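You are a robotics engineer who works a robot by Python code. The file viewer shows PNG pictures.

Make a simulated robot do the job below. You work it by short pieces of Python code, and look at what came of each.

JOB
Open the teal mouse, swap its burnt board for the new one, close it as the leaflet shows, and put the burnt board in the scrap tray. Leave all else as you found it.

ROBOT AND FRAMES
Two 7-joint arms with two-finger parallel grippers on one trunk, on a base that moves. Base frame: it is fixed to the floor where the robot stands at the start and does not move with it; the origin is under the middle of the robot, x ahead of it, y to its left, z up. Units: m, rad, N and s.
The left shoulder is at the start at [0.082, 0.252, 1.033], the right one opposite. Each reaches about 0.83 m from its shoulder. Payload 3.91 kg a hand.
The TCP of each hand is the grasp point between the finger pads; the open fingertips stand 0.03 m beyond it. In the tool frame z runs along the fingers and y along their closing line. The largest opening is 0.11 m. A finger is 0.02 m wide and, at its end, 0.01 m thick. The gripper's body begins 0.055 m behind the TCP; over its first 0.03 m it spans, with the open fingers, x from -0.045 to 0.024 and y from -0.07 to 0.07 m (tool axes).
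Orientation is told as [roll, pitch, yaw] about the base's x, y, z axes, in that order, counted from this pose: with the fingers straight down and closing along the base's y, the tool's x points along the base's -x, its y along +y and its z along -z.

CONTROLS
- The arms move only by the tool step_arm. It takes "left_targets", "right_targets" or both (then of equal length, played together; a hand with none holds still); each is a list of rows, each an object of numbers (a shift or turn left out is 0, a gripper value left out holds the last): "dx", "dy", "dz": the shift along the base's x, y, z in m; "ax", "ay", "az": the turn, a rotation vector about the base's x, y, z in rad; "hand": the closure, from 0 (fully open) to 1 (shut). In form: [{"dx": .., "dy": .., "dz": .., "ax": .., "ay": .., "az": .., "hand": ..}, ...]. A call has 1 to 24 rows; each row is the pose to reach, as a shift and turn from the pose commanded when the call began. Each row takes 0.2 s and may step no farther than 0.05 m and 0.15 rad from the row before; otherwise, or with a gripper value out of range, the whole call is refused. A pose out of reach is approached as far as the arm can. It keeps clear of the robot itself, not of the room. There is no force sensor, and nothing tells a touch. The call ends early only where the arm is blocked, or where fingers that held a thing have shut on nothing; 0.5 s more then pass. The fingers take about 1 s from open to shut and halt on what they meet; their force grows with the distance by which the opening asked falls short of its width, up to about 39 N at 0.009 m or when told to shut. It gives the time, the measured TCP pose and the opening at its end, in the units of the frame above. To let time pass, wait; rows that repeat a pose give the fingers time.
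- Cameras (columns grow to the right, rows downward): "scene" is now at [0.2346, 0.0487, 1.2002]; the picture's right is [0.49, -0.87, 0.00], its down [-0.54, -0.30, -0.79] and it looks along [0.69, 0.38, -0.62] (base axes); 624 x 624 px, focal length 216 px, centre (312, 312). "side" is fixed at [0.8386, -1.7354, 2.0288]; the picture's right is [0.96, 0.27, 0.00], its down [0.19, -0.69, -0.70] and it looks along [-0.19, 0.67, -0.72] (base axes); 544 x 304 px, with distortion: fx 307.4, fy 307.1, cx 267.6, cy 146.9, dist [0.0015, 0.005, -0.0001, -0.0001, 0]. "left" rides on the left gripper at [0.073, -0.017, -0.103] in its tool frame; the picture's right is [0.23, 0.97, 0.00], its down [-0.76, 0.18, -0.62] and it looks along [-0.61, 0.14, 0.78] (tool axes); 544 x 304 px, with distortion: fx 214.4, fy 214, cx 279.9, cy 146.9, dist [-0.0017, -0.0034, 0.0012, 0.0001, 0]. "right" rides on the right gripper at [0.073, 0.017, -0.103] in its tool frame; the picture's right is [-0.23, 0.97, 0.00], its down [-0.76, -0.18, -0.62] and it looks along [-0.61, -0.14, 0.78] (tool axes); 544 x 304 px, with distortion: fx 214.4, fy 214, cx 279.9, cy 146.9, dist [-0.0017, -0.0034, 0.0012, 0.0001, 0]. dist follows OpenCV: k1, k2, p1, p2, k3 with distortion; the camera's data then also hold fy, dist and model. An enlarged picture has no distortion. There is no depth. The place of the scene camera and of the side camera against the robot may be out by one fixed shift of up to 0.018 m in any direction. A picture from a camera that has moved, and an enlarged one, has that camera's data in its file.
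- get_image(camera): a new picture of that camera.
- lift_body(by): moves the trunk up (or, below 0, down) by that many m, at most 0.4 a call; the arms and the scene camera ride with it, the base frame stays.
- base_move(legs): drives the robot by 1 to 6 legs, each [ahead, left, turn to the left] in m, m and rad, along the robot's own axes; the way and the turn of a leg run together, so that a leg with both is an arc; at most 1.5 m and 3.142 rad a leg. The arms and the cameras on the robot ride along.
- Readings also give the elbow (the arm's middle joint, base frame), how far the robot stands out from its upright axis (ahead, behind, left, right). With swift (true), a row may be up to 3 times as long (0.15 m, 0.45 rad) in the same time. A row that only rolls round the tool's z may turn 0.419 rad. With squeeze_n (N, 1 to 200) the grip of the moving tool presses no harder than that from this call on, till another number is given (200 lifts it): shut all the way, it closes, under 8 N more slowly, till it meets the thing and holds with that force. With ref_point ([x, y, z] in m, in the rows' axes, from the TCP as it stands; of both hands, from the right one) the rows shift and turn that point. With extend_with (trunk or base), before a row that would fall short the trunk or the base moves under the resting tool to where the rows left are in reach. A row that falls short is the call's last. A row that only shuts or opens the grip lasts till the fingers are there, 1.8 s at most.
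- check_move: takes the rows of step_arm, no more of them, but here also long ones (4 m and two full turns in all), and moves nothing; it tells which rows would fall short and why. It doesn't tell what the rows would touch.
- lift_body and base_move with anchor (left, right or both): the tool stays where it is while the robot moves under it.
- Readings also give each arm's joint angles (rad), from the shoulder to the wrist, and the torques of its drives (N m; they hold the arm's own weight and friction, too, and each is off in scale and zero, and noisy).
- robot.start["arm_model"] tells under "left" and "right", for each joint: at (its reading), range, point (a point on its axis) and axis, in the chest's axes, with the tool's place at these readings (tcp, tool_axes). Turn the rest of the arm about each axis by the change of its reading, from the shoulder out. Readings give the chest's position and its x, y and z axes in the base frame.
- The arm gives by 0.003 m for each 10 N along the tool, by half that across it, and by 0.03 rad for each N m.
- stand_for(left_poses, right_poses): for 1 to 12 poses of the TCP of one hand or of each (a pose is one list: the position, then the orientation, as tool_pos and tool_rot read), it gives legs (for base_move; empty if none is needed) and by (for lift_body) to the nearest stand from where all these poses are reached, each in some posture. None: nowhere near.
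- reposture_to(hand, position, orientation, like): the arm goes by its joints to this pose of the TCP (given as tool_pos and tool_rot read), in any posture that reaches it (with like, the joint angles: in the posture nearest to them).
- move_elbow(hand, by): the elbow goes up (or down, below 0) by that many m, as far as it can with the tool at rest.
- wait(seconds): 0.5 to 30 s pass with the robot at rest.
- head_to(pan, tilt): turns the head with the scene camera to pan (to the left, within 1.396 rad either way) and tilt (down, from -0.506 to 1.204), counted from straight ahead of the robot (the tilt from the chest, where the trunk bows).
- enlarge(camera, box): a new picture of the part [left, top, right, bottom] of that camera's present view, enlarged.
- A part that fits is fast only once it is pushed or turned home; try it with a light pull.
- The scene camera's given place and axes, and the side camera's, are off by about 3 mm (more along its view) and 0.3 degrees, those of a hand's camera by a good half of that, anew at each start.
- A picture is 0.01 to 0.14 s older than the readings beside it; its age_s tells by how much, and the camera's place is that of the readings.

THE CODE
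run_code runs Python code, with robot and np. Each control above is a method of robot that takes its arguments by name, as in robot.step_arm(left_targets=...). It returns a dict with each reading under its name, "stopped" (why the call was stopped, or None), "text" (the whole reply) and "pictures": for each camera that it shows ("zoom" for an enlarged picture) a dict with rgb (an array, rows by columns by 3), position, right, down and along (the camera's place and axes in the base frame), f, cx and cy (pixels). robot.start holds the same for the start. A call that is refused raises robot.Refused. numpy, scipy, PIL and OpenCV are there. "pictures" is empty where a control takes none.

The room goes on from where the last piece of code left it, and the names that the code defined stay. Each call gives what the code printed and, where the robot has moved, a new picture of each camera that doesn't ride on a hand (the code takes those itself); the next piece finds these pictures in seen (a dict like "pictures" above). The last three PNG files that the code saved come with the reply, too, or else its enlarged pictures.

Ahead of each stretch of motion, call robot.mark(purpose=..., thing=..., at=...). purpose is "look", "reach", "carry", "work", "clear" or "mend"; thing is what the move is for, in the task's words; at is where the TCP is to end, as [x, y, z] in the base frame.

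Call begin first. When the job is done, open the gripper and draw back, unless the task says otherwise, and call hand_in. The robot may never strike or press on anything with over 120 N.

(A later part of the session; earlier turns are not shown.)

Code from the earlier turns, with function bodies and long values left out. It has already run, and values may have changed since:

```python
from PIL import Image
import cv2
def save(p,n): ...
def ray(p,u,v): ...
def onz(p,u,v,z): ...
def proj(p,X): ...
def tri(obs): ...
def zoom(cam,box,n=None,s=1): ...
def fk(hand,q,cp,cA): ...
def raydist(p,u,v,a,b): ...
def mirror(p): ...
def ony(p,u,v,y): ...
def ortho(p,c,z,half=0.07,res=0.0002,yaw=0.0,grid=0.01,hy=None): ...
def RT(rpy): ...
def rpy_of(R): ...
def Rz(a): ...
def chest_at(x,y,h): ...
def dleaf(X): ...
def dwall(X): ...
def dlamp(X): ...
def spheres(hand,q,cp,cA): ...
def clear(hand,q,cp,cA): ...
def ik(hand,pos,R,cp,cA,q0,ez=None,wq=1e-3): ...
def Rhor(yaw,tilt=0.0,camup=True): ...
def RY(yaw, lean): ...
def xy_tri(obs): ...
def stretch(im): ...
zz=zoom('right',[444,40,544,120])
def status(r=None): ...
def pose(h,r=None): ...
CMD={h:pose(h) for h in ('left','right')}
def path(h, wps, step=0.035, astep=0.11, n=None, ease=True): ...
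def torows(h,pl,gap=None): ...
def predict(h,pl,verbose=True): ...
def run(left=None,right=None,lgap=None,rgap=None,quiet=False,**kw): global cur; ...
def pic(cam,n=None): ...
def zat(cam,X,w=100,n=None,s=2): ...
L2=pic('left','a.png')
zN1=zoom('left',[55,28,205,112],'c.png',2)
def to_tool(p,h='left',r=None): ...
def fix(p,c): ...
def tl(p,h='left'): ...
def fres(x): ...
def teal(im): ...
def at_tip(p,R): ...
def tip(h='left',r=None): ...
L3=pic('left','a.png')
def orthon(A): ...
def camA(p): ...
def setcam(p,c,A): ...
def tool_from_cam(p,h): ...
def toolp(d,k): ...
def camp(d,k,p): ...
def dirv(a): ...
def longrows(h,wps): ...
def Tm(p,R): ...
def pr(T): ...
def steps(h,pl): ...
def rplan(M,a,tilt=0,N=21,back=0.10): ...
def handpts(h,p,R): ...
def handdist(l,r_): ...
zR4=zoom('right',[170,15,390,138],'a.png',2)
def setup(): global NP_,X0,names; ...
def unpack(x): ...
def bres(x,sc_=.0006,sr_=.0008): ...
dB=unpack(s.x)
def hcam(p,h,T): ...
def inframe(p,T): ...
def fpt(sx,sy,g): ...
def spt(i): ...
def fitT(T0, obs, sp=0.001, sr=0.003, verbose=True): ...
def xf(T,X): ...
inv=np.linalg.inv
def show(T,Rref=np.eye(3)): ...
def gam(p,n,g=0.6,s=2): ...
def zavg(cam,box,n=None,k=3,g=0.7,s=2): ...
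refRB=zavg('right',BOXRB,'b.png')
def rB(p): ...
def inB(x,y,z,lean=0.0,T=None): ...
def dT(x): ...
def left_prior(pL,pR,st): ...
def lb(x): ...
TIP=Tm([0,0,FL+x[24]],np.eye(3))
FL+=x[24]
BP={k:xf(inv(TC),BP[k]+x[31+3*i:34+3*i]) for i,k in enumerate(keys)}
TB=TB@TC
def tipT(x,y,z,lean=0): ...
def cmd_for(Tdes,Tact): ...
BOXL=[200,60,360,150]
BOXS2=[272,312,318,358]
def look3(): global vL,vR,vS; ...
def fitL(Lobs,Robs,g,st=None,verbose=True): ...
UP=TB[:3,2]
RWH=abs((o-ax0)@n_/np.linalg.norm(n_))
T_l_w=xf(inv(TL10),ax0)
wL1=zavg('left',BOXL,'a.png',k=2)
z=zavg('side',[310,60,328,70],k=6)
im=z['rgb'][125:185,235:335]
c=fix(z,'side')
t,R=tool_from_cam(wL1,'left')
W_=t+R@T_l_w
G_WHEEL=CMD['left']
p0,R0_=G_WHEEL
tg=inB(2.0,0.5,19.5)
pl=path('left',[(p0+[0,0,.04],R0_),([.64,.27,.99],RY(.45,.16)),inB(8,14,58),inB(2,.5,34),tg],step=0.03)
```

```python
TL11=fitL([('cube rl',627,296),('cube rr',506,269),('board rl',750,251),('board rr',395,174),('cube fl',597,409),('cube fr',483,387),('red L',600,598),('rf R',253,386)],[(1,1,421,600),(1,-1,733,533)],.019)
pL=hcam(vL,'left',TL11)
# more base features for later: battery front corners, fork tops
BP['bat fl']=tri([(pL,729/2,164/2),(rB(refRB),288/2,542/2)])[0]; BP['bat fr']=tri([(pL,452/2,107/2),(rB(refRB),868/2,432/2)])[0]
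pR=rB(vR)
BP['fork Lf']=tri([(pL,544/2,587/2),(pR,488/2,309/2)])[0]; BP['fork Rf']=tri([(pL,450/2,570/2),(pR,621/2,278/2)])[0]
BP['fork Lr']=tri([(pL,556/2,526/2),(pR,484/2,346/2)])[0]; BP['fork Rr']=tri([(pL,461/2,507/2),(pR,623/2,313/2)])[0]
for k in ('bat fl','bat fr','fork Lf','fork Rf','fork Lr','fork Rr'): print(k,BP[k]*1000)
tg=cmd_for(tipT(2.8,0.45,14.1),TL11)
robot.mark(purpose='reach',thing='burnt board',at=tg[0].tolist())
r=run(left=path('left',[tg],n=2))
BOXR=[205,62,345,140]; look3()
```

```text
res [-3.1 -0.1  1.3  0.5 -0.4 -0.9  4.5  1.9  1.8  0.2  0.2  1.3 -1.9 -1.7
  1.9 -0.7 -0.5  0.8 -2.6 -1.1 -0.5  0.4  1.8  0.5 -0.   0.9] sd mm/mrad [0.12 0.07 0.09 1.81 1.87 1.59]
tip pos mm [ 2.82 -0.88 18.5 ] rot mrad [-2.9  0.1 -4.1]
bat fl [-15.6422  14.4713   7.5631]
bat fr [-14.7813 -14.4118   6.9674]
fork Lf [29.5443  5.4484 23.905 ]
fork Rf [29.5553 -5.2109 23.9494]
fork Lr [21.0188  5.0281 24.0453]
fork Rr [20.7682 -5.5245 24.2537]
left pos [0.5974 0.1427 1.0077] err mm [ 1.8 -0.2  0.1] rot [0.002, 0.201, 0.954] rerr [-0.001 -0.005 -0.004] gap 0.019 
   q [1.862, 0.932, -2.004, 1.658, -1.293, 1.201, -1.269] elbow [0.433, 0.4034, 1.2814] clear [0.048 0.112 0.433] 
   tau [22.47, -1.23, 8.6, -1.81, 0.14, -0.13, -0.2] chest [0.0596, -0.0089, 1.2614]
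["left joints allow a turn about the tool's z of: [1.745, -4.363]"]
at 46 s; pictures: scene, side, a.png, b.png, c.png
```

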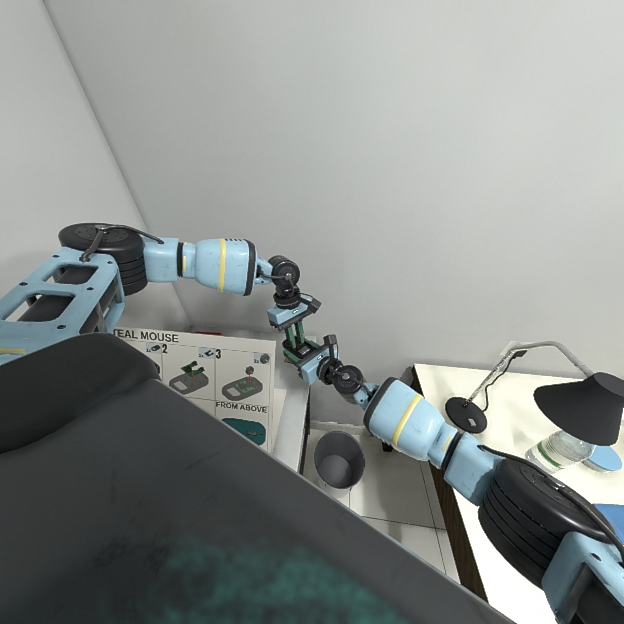

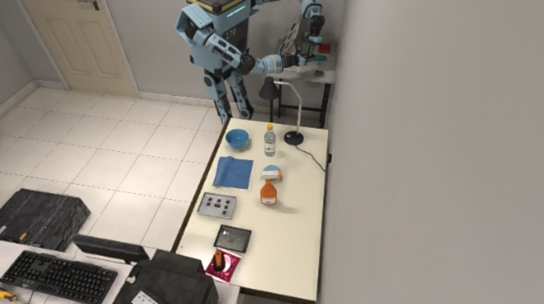

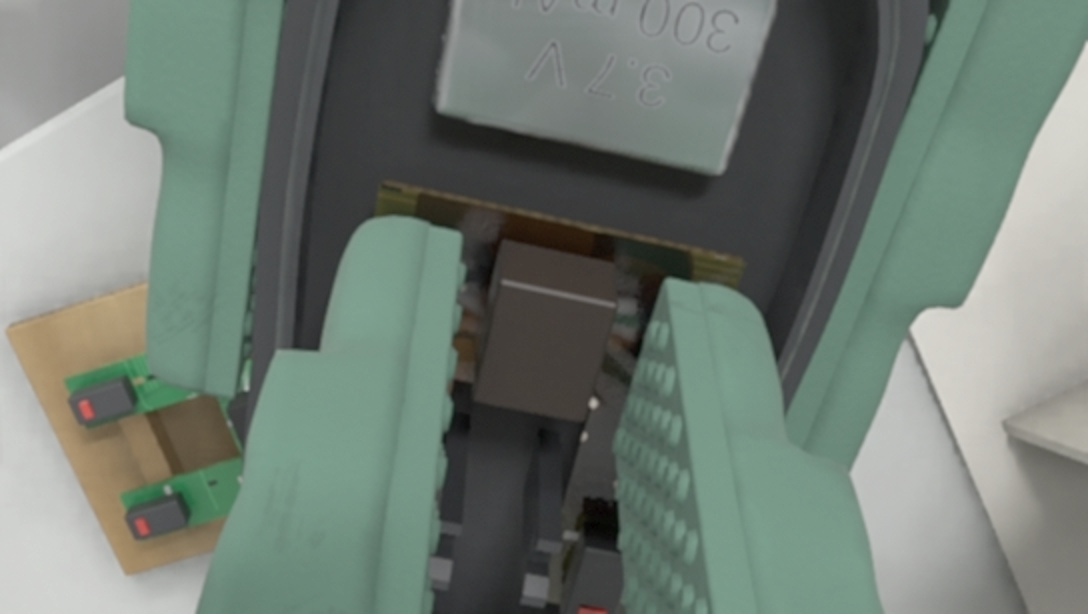

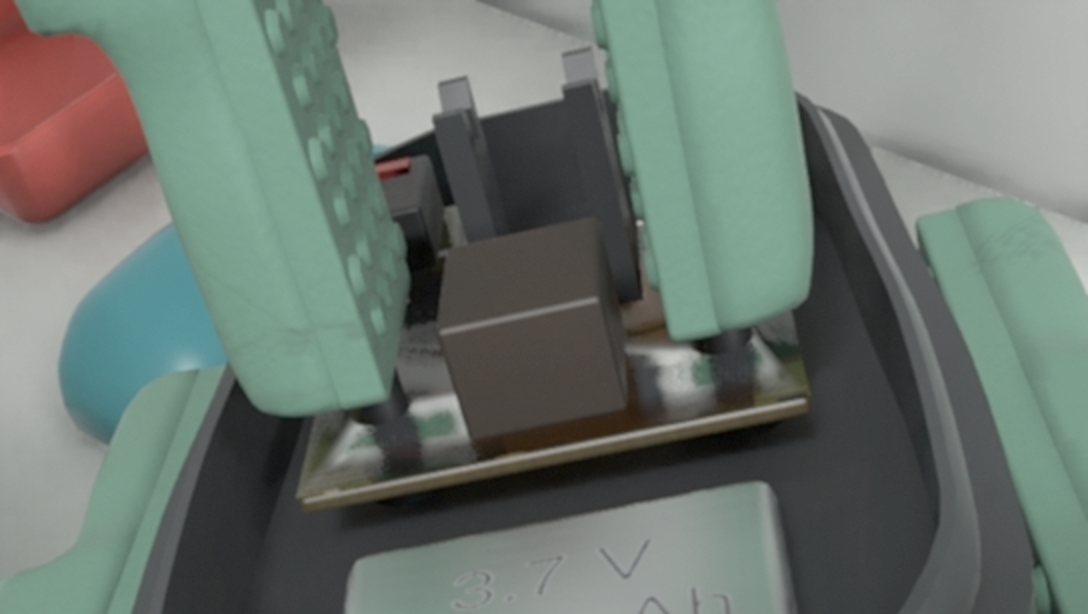

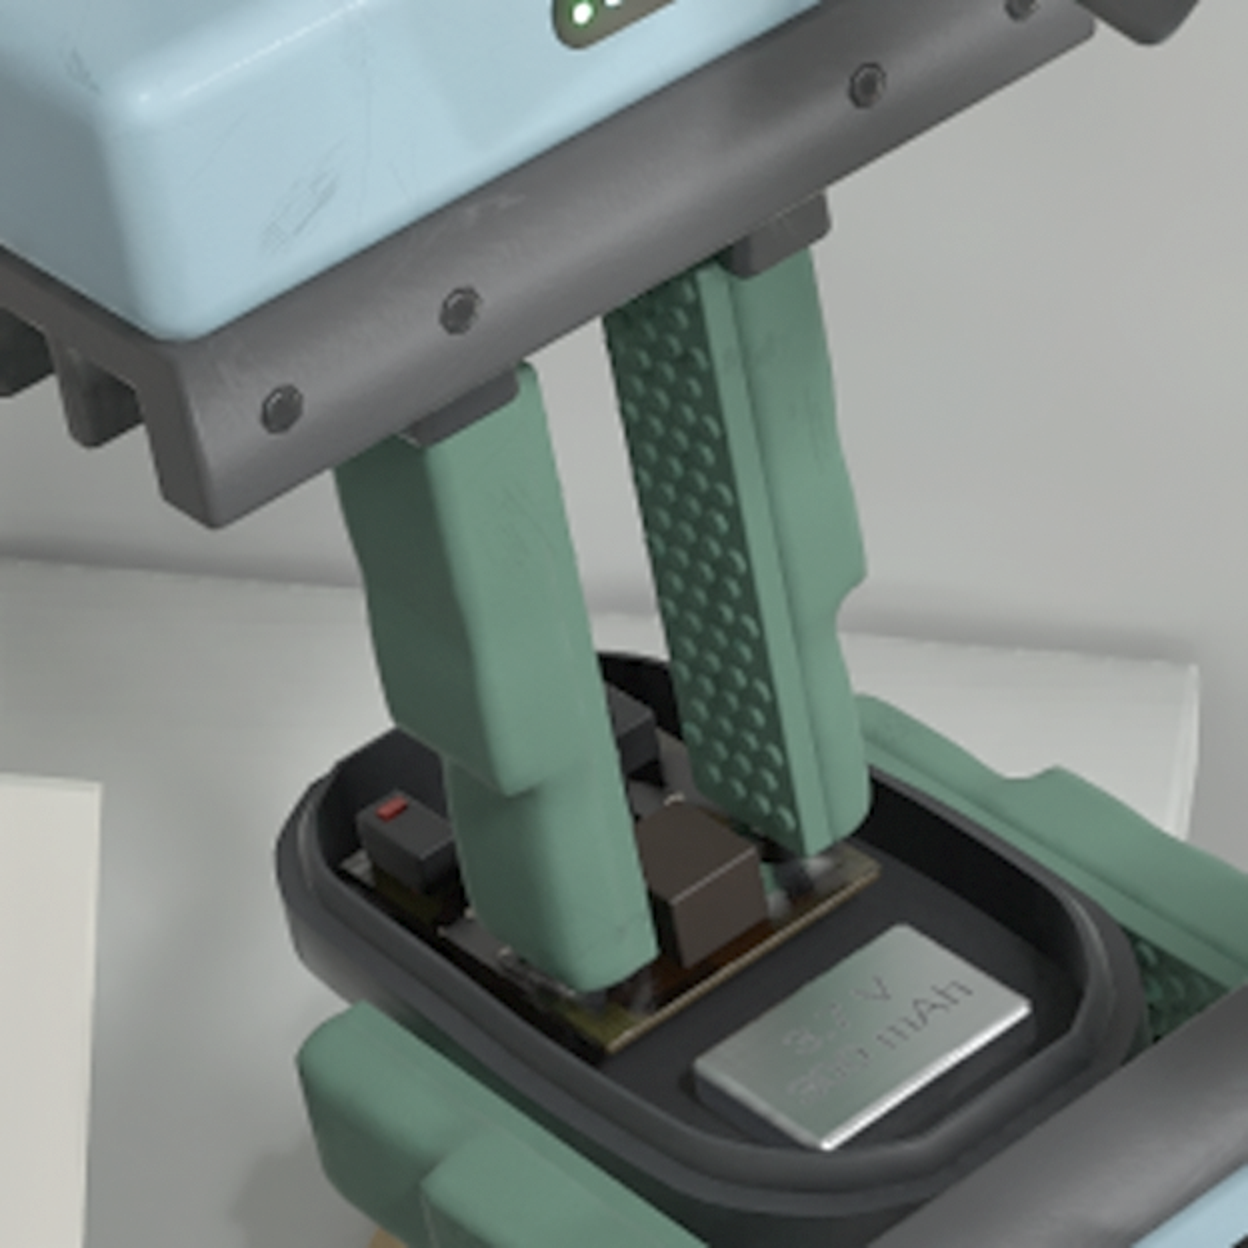

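```python
TL12=fitL([('cube rl',618,307),('cube rr',493,279),('board rl',744,260),('board rr',381,180),('cube fl',586,423),('cube fr',471,400),('bat fl',723,174),('bat fr',437,112),('rf R',235,397)],[(1,1,388,399),(1,-1,670,342)],.019)
tp=(TL12@TIP)[:3,3]*1000
if abs(tp[1]-.45)<0.9 and tp[2]<14.7:
    G_BOARDW=CMD['left']; p0,R0_=CMD['left']
    robot.mark(purpose='reach',thing='burnt board',at=p0.tolist())
    r=run(left=[(p0,R0_)],lgap=0.0,squeeze_n=30)
    bL0=zavg('left',BOXL,k=2); bR0=zavg('right',BOXR,k=2); bS0=zavg('scene',BOXS2,k=2)
    if 0.009<r['left_finger_gap']<0.0135:
        robot.mark(purpose='work',thing='burnt board',at=(p0+.009*UP).tolist())
        r=run(left=path('left',[(p0+.009*UP,None)],n=5,ease=False))
    look3()
```

```text
res [-1.5  0.9  2.5 -1.  -1.3 -0.9  4.1  2.1  1.4  0.7 -1.1  2.3 -1.7 -2.2
  0.8 -0.9 -0.3 -1.5 -1.3  0.3 -2.5 -0.8 -0.5  0.5  1.9  0.7  0.   0.2] sd mm/mrad [0.11 0.07 0.1  1.83 1.94 1.63]
tip pos mm [ 3.42  0.5  14.37] rot mrad [-5.2  1.3 -3.4]
left pos [0.5973 0.1429 1.0077] err mm [1.7 0.  0.1] rot [0.002, 0.201, 0.954] rerr [-0.001 -0.005 -0.004] gap 0.0109 
   q [1.862, 0.932, -2.004, 1.658, -1.293, 1.201, -1.269] elbow [0.433, 0.4034, 1.2814] clear [0.048 0.112 0.433] 
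   tau [22.53, -1.73, 8.66, -1.97, 0.15, -0.09, -0.21] chest [0.0596, -0.0088, 1.2615]
["left joints allow a turn about the tool's z of: [1.745, -4.363]"]
left pos [0.5966 0.1457 1.0164] err mm [-0.1  1.3 -0. ] rot [0.002, 0.201, 0.954] rerr [-0.001 -0.005 -0.004] gap 0.0109 
   q [1.878, 0.941, -1.995, 1.663, -1.286, 1.222, -1.269] elbow [0.4293, 0.4038, 1.2827] clear [0.048 0.111 0.435] 
   tau [22.82, -1.68, 8.7, -2.08, 0.21, -0.06, -0.2] chest [0.0595, -0.0087, 1.2615]
["left joints allow a turn about the tool's z of: [1.745, -4.363]"]
at 48 s; pictures: scene, side, a.png, b.png, c.png
```

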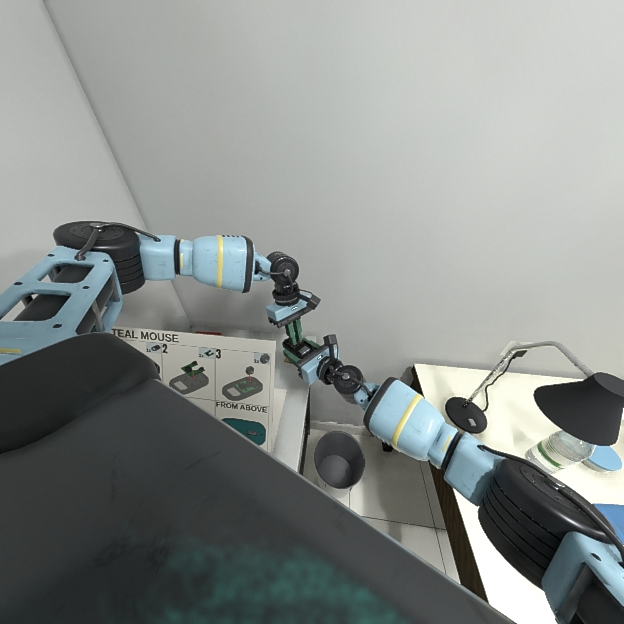

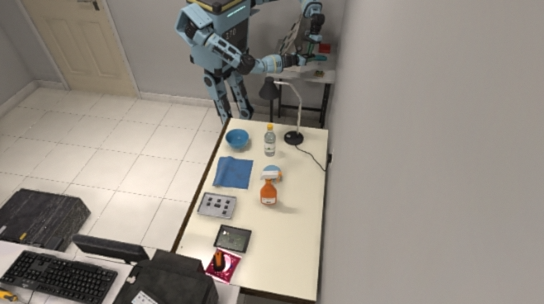

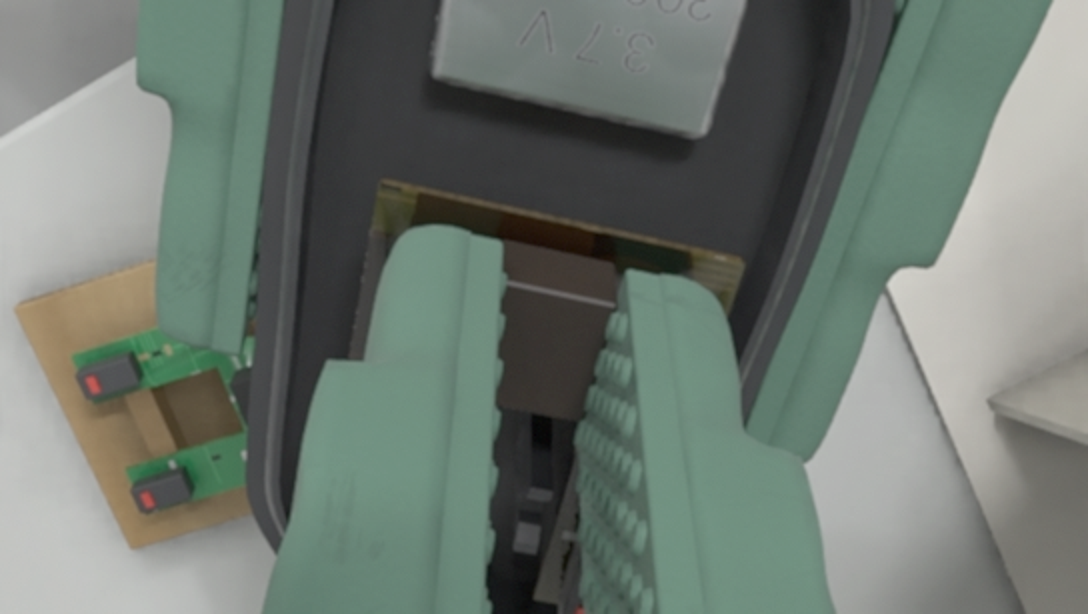

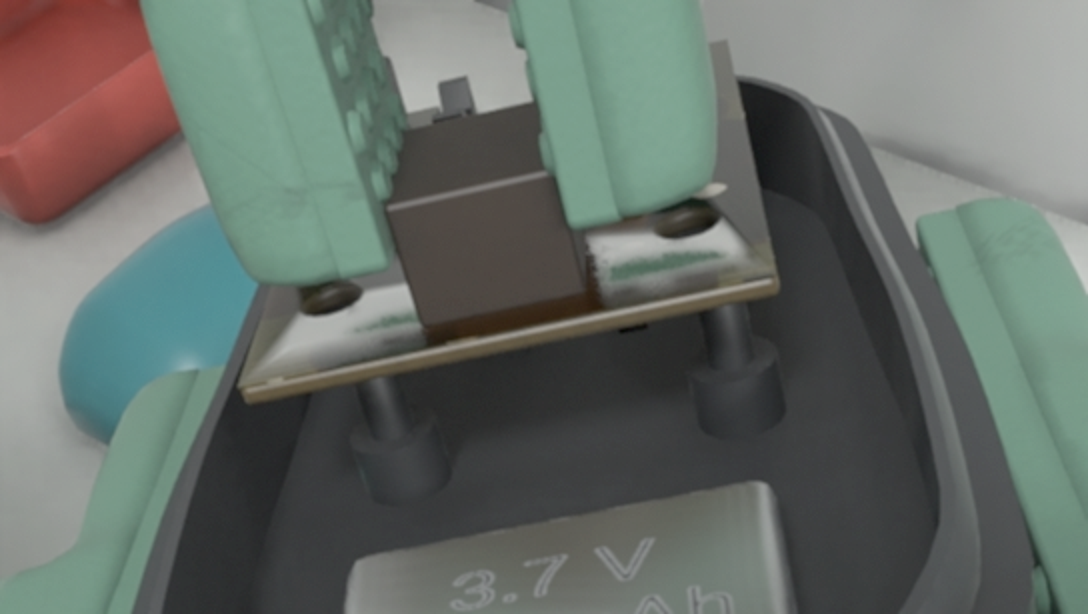

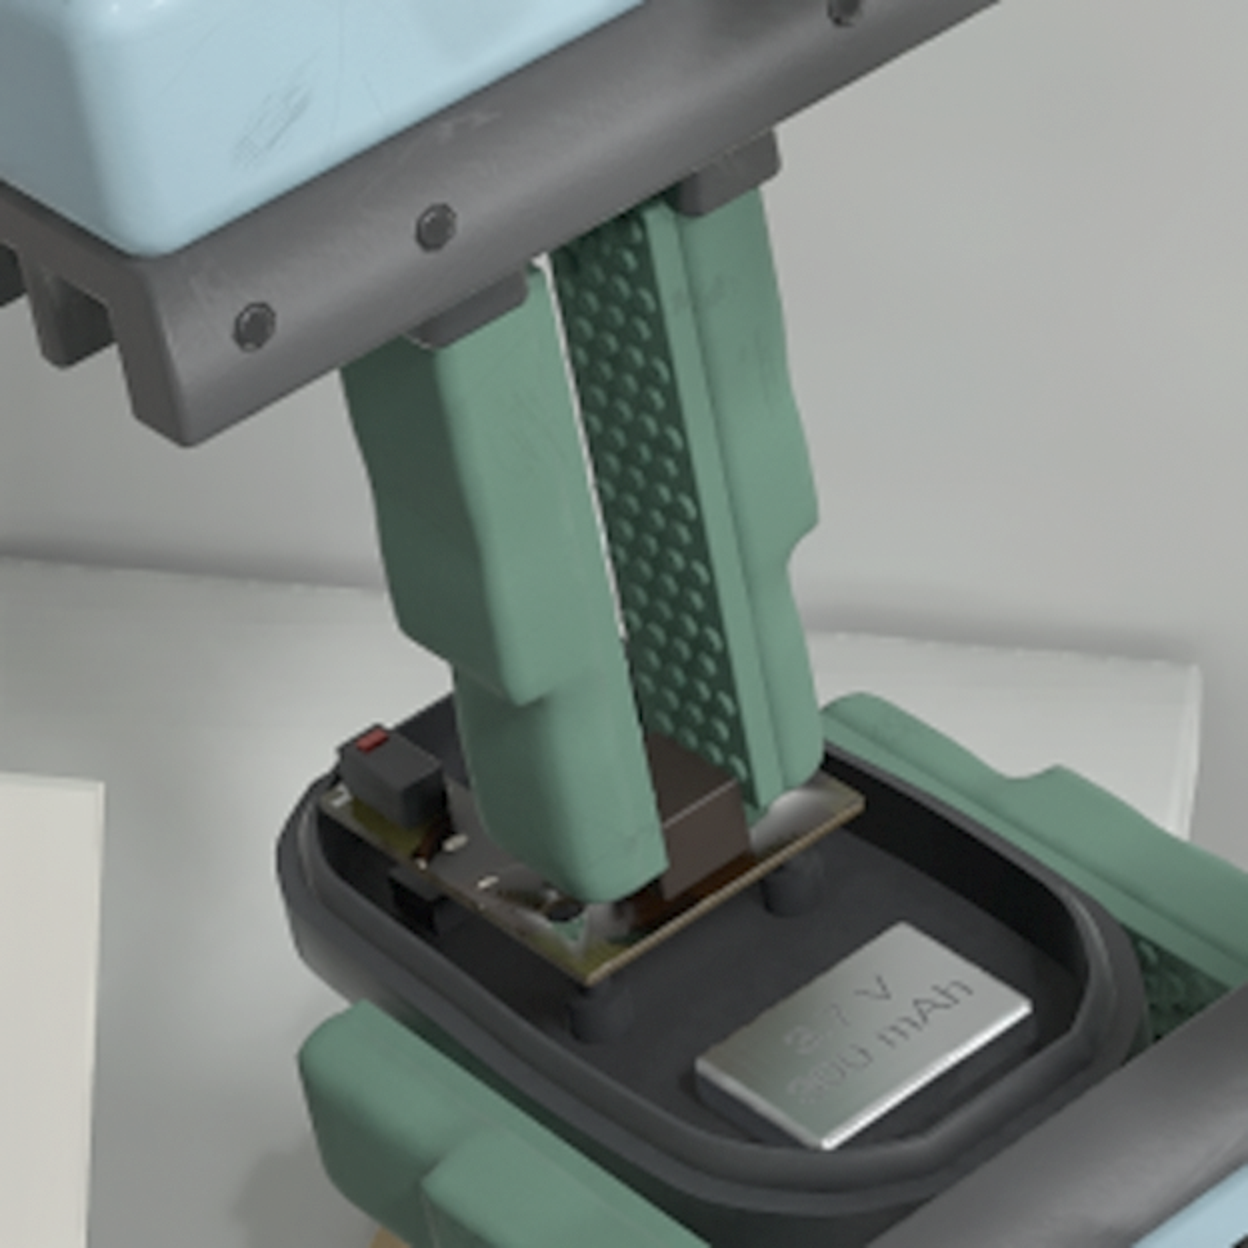

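```python
a=ortho(fix(L2,'left'),[.665,.533],0.843,half=0.07,res=0.0003,yaw=0.15); b=ortho(fix(zz,'right'),[.665,.533],0.843,half=0.07,res=0.0003,yaw=0.15)
Image.fromarray(np.hstack([a,b])).save('a.png')
print(tri([(fix(L2,'left'),879/2,238/2),(fix(zz,'right'),705/2,35/2),(fix(L3,'left'),1012/2,384/2),(fix(zR4,'right'),134/2,221/2)]))
p0,R0_=G_BOARDW
for tp_,yw,ln in [((.66,.522),.35,0),((.665,.522),.35,0.06),((.665,.525),.45,0.1),((.675,.515),.9,0.0),((.68,.515),1.72,0.0)]:
    Rt=RY(yw,ln); pt=np.array([*tp_,0.832])-FL*Rt[:,2]
    pl=path('left',[(p0+.032*UP,R0_),([.63,.24,1.035],RY(.7,.15)),(pt+[-.005,-.06,.11],Rt),(pt+[0,0,.035],Rt),(pt,Rt)],step=0.035)
    predict('left',pl); print(robot.check_move(left_targets=torows('left',pl))['text'][:200])
```

```text
(array([0.6085, 0.5735, 0.8437]), [0.002, 0.0022, 0.0006, 0.0014])
left rows 16 min clear [0.018 0.04  0.437] err 0.0 q end [ 1.4   1.07 -1.99  0.68 -1.1   1.05 -2.98] elbow [0.397 0.444 1.194]
every row is in reach
left rows 16 min clear [0.    0.029 0.437] err 0.0055 q end [ 1.13  1.   -1.26  0.54 -1.57  1.27 -3.  ] elbow [0.397 0.429 1.157]
left hand would fall short: row 16 (row 16: joint 7 at its end (1 is at the shoulder); short by 0.019 m and 0.0 rad; another posture of the arm reaches the last pose; with extend_with the robot looks 
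left rows 16 min clear [-0.003  0.022  0.437] err 0.0075 q end [ 1.16  0.93 -1.25  0.37 -1.57  1.31 -3.  ] elbow [0.41  0.41  1.154]
left hand would fall short: row 15, 16 (row 15: joint 7 at its end (1 is at the shoulder); short by 0.011 m and 0.0 rad; the last pose is in reach with the trunk moved by -0.1 m; with extend_with the 
left rows 16 min clear [0.018 0.014 0.437] err 0.0 q end [ 1.37  0.99 -1.96  0.55 -1.06  1.09 -2.48] elbow [0.411 0.423 1.183]
every row is in reach
left rows 19 min clear [0.015 0.    0.437] err 0.0 q end [ 1.36  0.95 -1.97  0.47 -1.03  1.1  -1.7 ] elbow [0.417 0.413 1.176]
every row is in reach
at 48 s; pictures: scene, side, a.png
```

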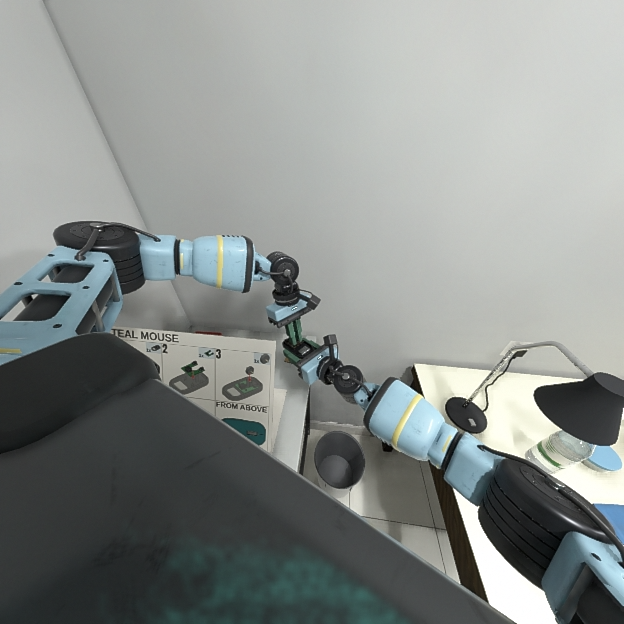

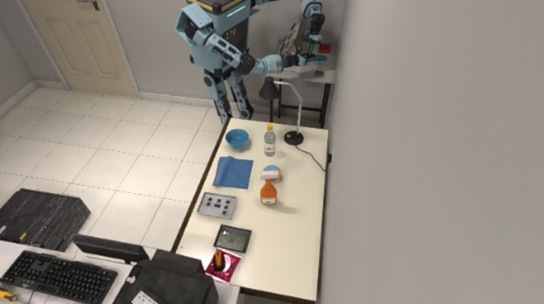

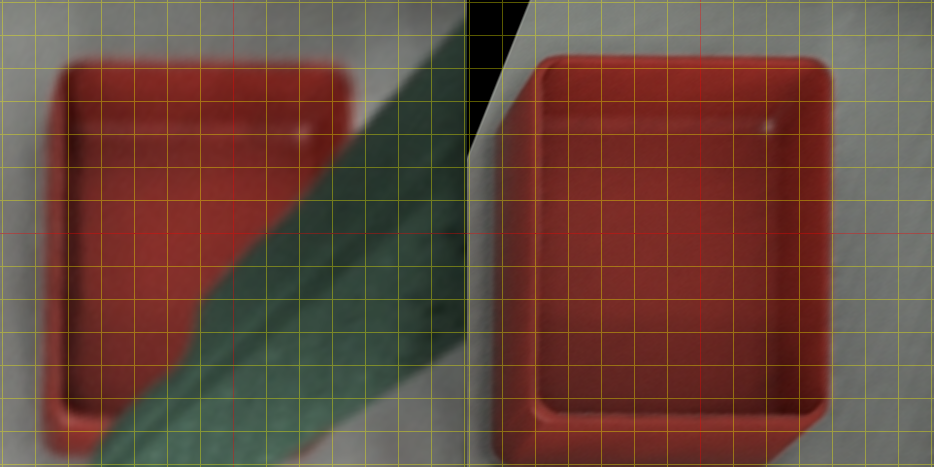

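```python
G_RW=CMD['right']; p0,R0_=G_BOARDW
Rt=RY(0.35,0.02); pt=np.array([.654,.511,0.8325])-FL*Rt[:,2]
pl=[(p0+.016*UP,R0_),(p0+.028*UP,R0_)]
c0=CMD['left']; CMD['left']=pl[-1]
pl+=path('left',[(p0+.045*UP+[0,.012,0],R0_),([.63,.25,1.04],RY(.7,.15)),(pt+[-.005,-.06,.11],Rt),(pt+[0,0,.03],Rt)],step=0.033)
CMD['left']=c0
predict('left',pl)
N=len(pl); back=-0.115*TB[:3,0]+[0.01,0,-0.01]
u=np.clip((np.arange(N)-6)/(N-8),0,1); u=u*u*(3-2*u)
plr=[(G_RW[0]+back*k,G_RW[1]) for k in u]
predict('right',plr); print(steps('left',pl),steps('right',plr))
t=robot.check_move(left_targets=torows('left',pl),right_targets=torows('right',plr))['text']; print(t)
robot.mark(purpose='carry',thing='burnt board',at=pt.tolist())
r=run(left=pl,right=plr)
predict('left',[(pt,Rt)])
vL=zavg('left',[100,0,460,201],'a.png',k=1,g=1); zavg('side',[280,0,350,60],'b.png',k=1,g=1); pic('right','c.png');
```

```text
left rows 17 min clear [0.033 0.045 0.434] err 0.0 q end [ 1.53  1.15 -2.03  0.85 -1.18  1.09 -2.88] elbow [0.386 0.461 1.219]
right rows 17 min clear [0.058 0.195 0.091] err 0.0 q end [ 1.26  0.19 -1.78  1.53 -0.81 -0.22 -1.15] elbow [ 0.282 -0.373  1.112]
(np.float64(0.03239724356212018), 0.0859776613816106) (np.float64(0.017923490957399268), 0.0)
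every row is in reach
left pos [0.6549 0.5113 0.8917] err mm [ 0.3  0.1 -0.8] rot [-0.004, 0.017, 0.349] rerr [-0.003 -0.004 -0.001] gap 0.0109 
   q [1.522, 1.134, -2.037, 0.826, -1.164, 1.089, -2.896] elbow [0.3862, 0.4578, 1.2182] clear [0.033 0.043 0.663] 
   tau [17.9, 2.56, 5.45, -3.72, 0.1, 0.02, -0.23] chest [0.0591, -0.0088, 1.2616]
right pos [0.5292 0.0334 0.9772] err mm [-2.3 -0.8  2.2] rot [0.029, 1.369, -2.164] rerr [-0.002  0.    -0.002] gap 0.0592 
   q [1.267, 0.178, -1.791, 1.525, -0.812, -0.229, -1.138] elbow [0.2806, -0.3736, 1.1149] clear [0.125 0.258 0.089] 
   tau [14.83, -3.34, 7.12, 7.99, -0.2, -0.49, 0.07] chest [0.0591, -0.0088, 1.2616]
["left joints allow a turn about the tool's z of: [0.0, -5.934]", "right joints allow a turn about the tool's z of: [5.76, -2.793]"]
left rows 1 min clear [0.018 0.045 0.659] err 0.0 q end [ 1.43  1.09 -2.02  0.75 -1.11  1.05 -2.94] elbow [0.395 0.447 1.2  ]
at 52 s; pictures: scene, side, a.png, b.png, c.png
```

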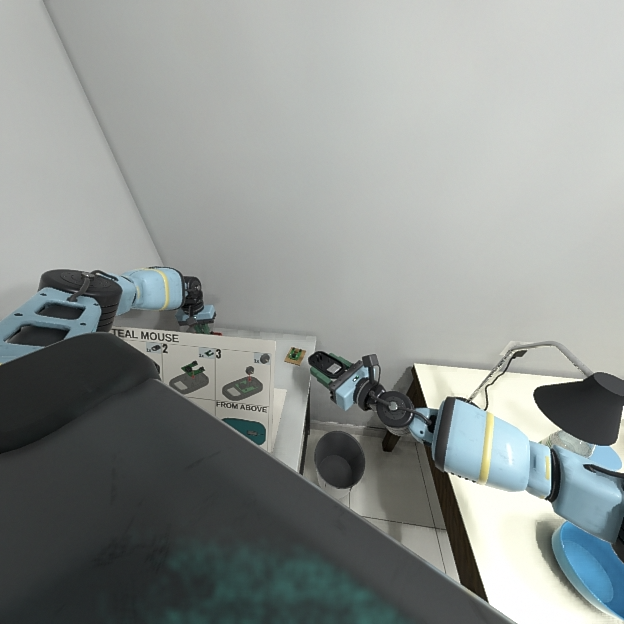

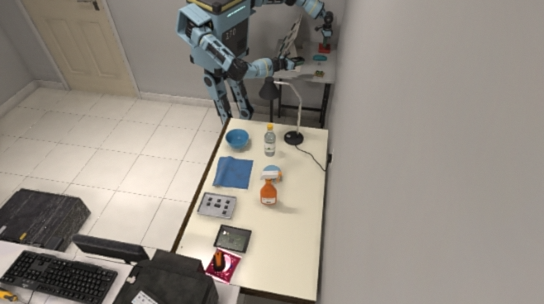

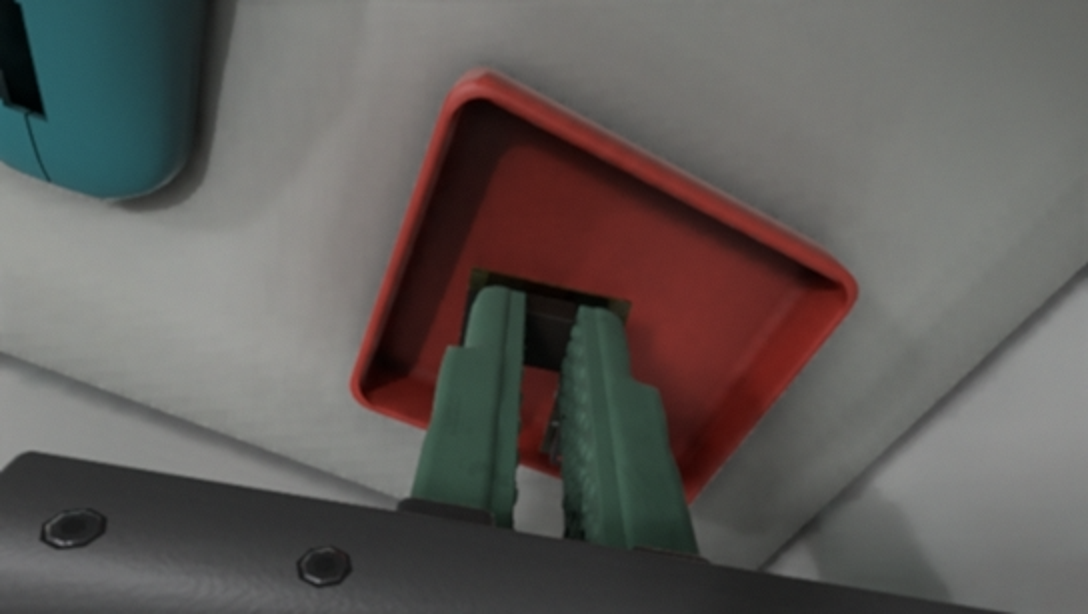

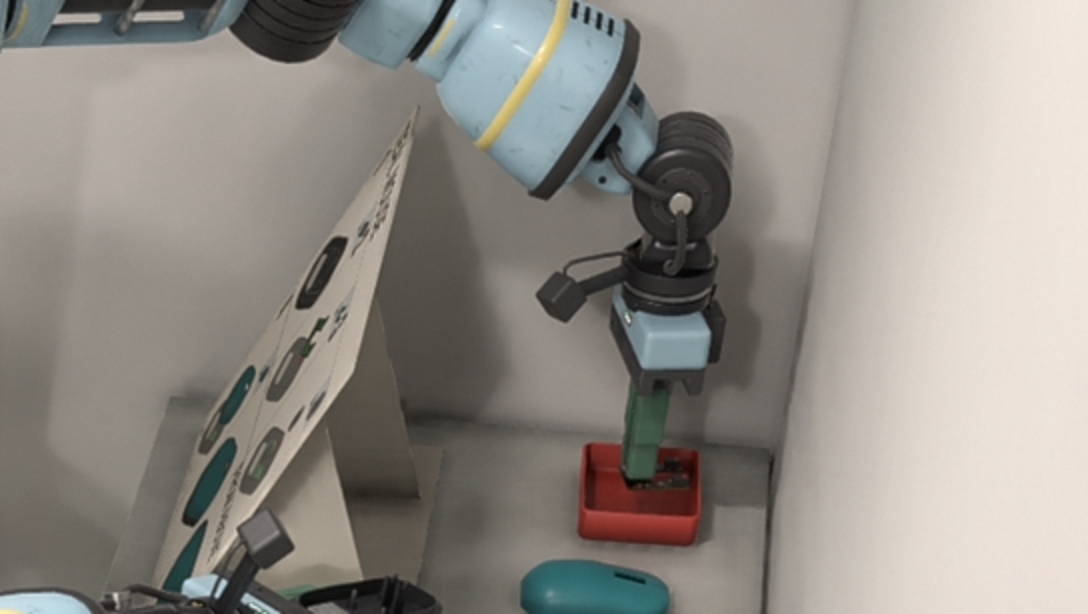

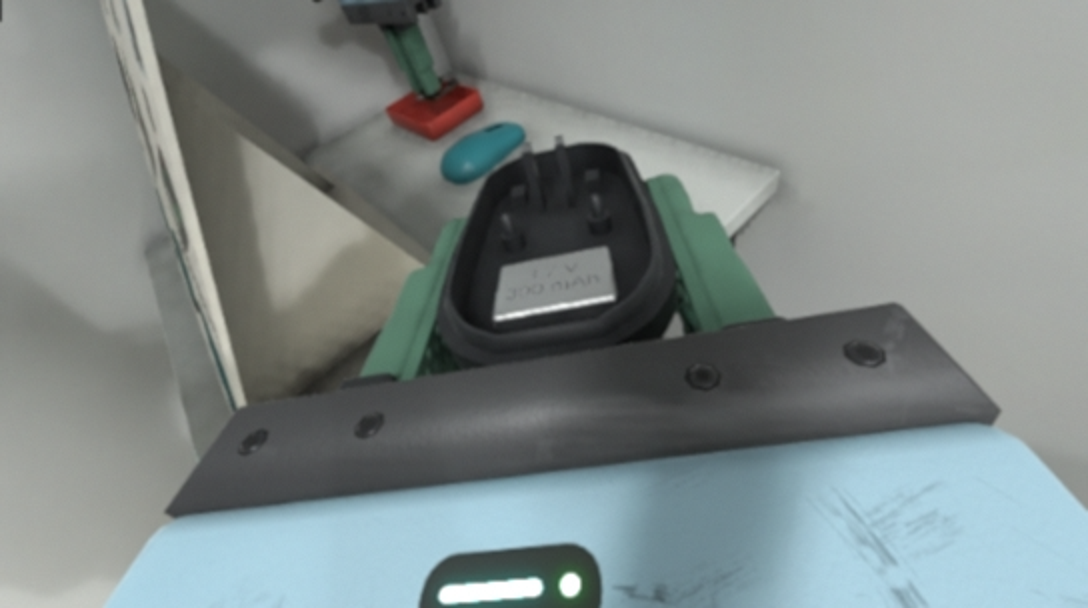

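```python
pL=fix(vL,'left'); Tl=Tm(*tool_from_cam(vL,'left'))
im=ortho(pL,[.665,.533],0.844,half=0.07,res=0.0002,yaw=0.15).copy()
C=xf(Tl@inv(TL12),np.array([[-7.3,19.5,7],[41,19.5,7],[41,-18.5,7],[-7.3,-18.5,7]])/1000)
Cl=(C-[.665,.533,0])@Rz(0.15); print(Cl)
cv2.polylines(im,[np.c_[350+Cl[:,0]/.0002,350-Cl[:,1]/.0002].astype(np.int32)],True,(0,255,255),1)
Image.fromarray(im).save('a.png')
emptyR=zavg('right',BOXR,'b.png',k=3,g=0.6)
```

```text
[[-0.0274 -0.0036  0.8543]
 [ 0.0199  0.0063  0.8534]
 [ 0.0276 -0.0309  0.8533]
 [-0.0197 -0.0408  0.8541]]
at 52 s; pictures: a.png, b.png
```

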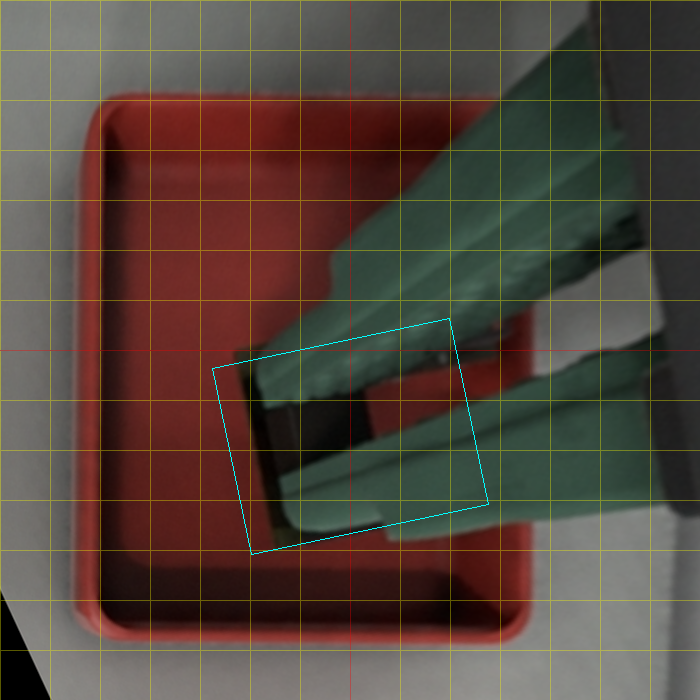

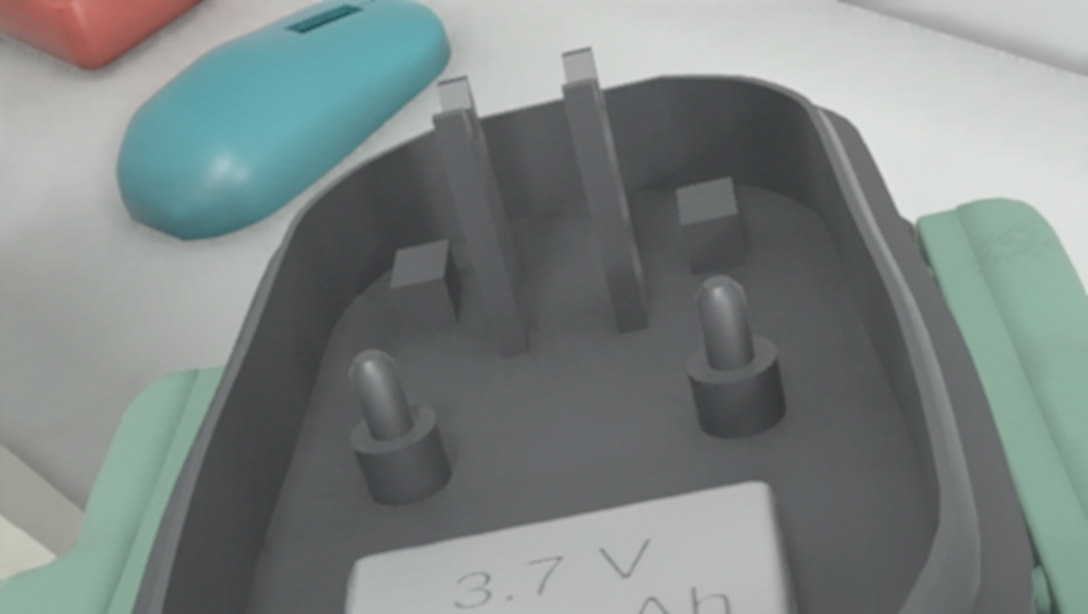

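```python
pt2=pt+[-0.001,0,-0.0003]
robot.mark(purpose='carry',thing='burnt board',at=pt2.tolist())
r=run(left=[(pt2+[0,0,.017],Rt),(pt2+[0,0,.005],Rt),(pt2,Rt),(pt2,Rt)],lgap=[None,None,None,0.019])
zavg('left',[100,0,460,201],'a.png',k=1,g=1)
ANB=-0.087; NB=np.array([.6617,.1734,.8348]); Rn=RY(ANB,0)
pn=NB+[0,0,0.0135+FL]
pl=path('left',[(pt2+[0,-.004,.045],Rt),([.655,.35,.955],RY(.15,0.05)),(pn+[0,.012,.04],Rn),(pn,Rn)],step=0.035)
o=predict('left',pl); print(min(handdist(a,CMD['right']) for a in pl))
if not r['stopped'] and o[:,0].min()>0.015:
    robot.mark(purpose='reach',thing='new board',at=pn.tolist())
    r=run(left=pl)
    vL=zavg('left',BOXL,'b.png',k=2,g=0.8); vS=zavg('scene',[275,335,315,375],'c.png',k=2,g=0.8)
```

```text
left pos [0.654  0.5118 0.8617] err mm [ 0.4  0.6 -0.5] rot [-0.003, 0.022, 0.351] rerr [-0.004  0.001  0.001] gap 0.0189 
   q [1.419, 1.079, -2.009, 0.726, -1.101, 1.052, -2.951] elbow [0.3918, 0.4465, 1.2001] clear [0.018 0.044 0.659] 
   tau [17.97, 4.4, 4.67, -4.06, 0.07, 0.03, -0.24] chest [0.0593, -0.0087, 1.2616]
["left joints allow a turn about the tool's z of: [0.0, -5.934]"]
left rows 14 min clear [0.028 0.046 0.471] err 0.0 q end [ 1.6   0.75 -2.03  1.29 -1.49  1.04 -2.4 ] elbow [0.459 0.35  1.221]
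0.07289108057612649
left pos [0.6616 0.1738 0.877 ] err mm [-0.1  0.4 -1.3] rot [0.0, 0.001, -0.093] rerr [ 0.     0.001 -0.006] gap 0.0189 
   q [1.614, 0.737, -2.07, 1.276, -1.459, 1.026, -2.417] elbow [0.4589, 0.3426, 1.2216] clear [0.041 0.068 0.473] 
   tau [25.89, 0.93, 6.98, -2.22, -0.05, -0.11, -0.19] chest [0.059, -0.0086, 1.2617]
["left joints allow a turn about the tool's z of: [0.524, -5.411]"]
at 56 s; pictures: scene, side, a.png, b.png, c.png
```

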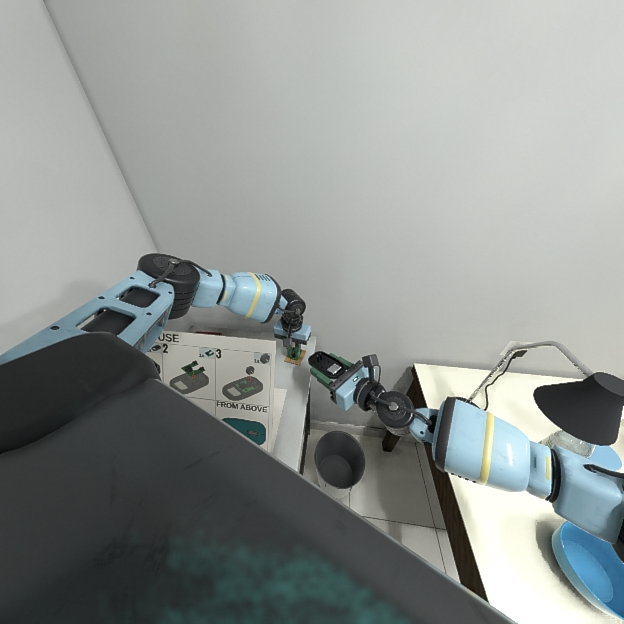

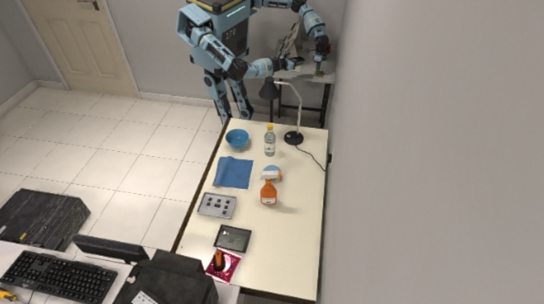

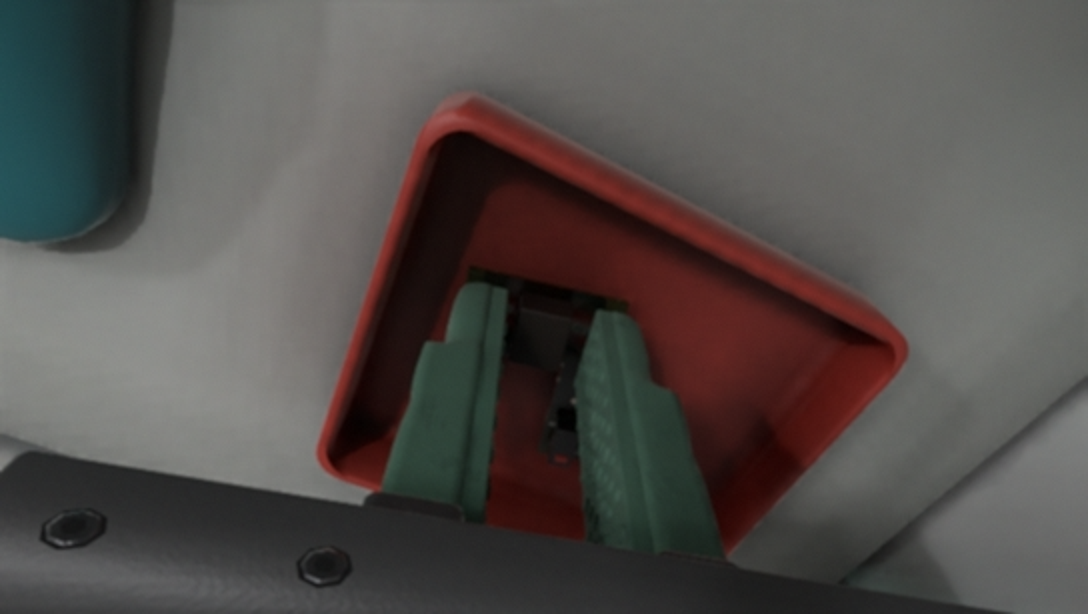

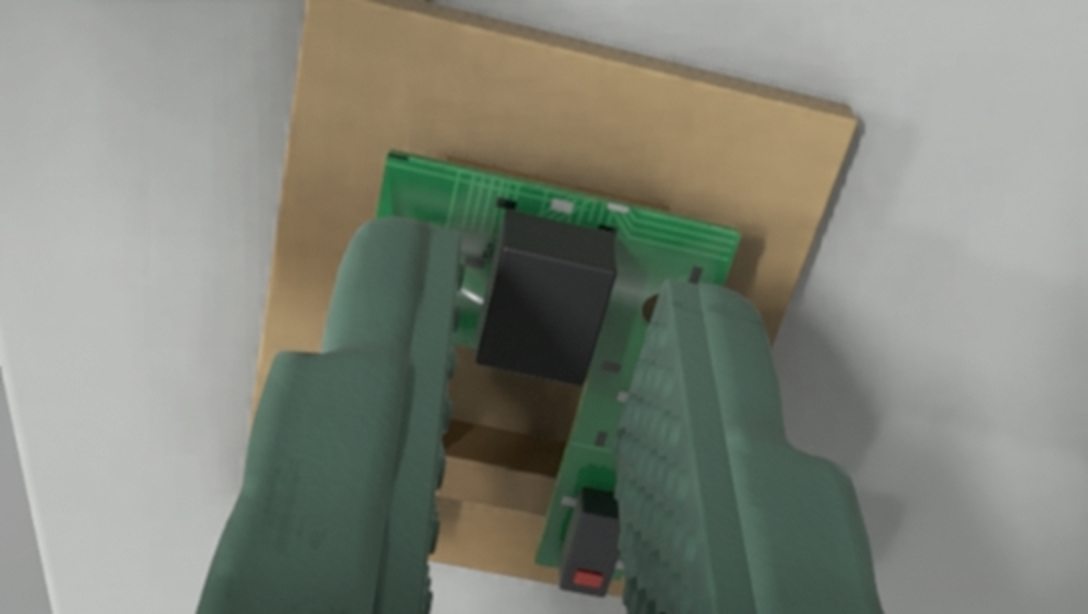

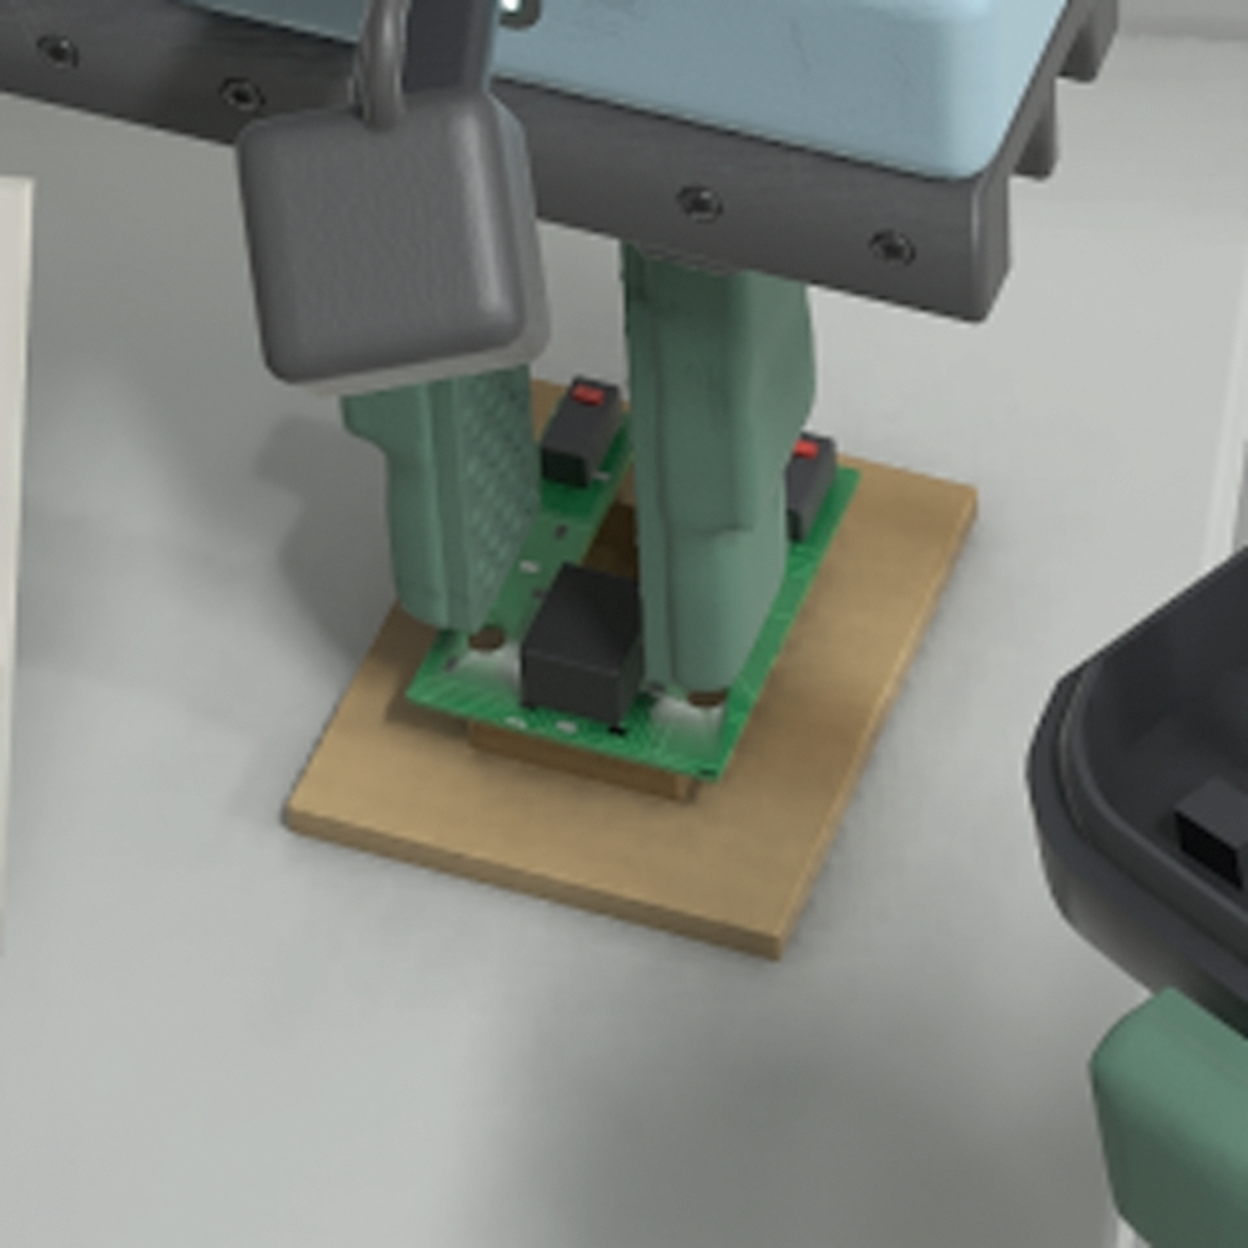

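```python
pN=camp(dB,'2',zN1); zb=0.8348
nl,nr,hL,hR,fL=[onz(pN,u/2,v/2,zb) for u,v in [(605,247),(346,147),(564,299),(381,228),(571,523)]]
ey=(nl-nr)/np.linalg.norm(nl-nr); ex=np.cross(ey,[0,0,1]); o=(nl+nr)/2
for k,X in dict(nl=nl,hL=hL,hR=hR,fL=fL,redl=dB['red l'],redr=dB['red r'],snl=dB['stand nl'],snr=dB['stand nr'],sfr=dB['stand fr']).items(): print(k,np.round([(X-o)@ex*1000,(X-o)@ey*1000,(X[2]-zb)*1000],1))
for uv in [(398,206),(481,236),(391,292),(471,322)]:
    X=onz(pN,uv[0]/2,uv[1]/2,zb+.0092); print('cube',np.round([(X-o)@ex*1000,(X-o)@ey*1000],1))
```

```text
nl [-0.  18.9  0. ]
hL [10.5 13.9  0. ]
hR [ 10.2 -13.3   0. ]
fL [47.8 19.   0. ]
redl [43.8 13.2  6.9]
redr [ 43.6 -13.7   7. ]
snl [-11.   30.  -10.7]
snr [-11.2 -29.4 -10.9]
sfr [ 58.2 -30.  -10.8]
cube [ 3.1 -5.6]
cube [2.9 6.1]
cube [16.5 -5.8]
cube [16.5  5.8]
at 56 s; pictures: none, as the robot has not moved
```

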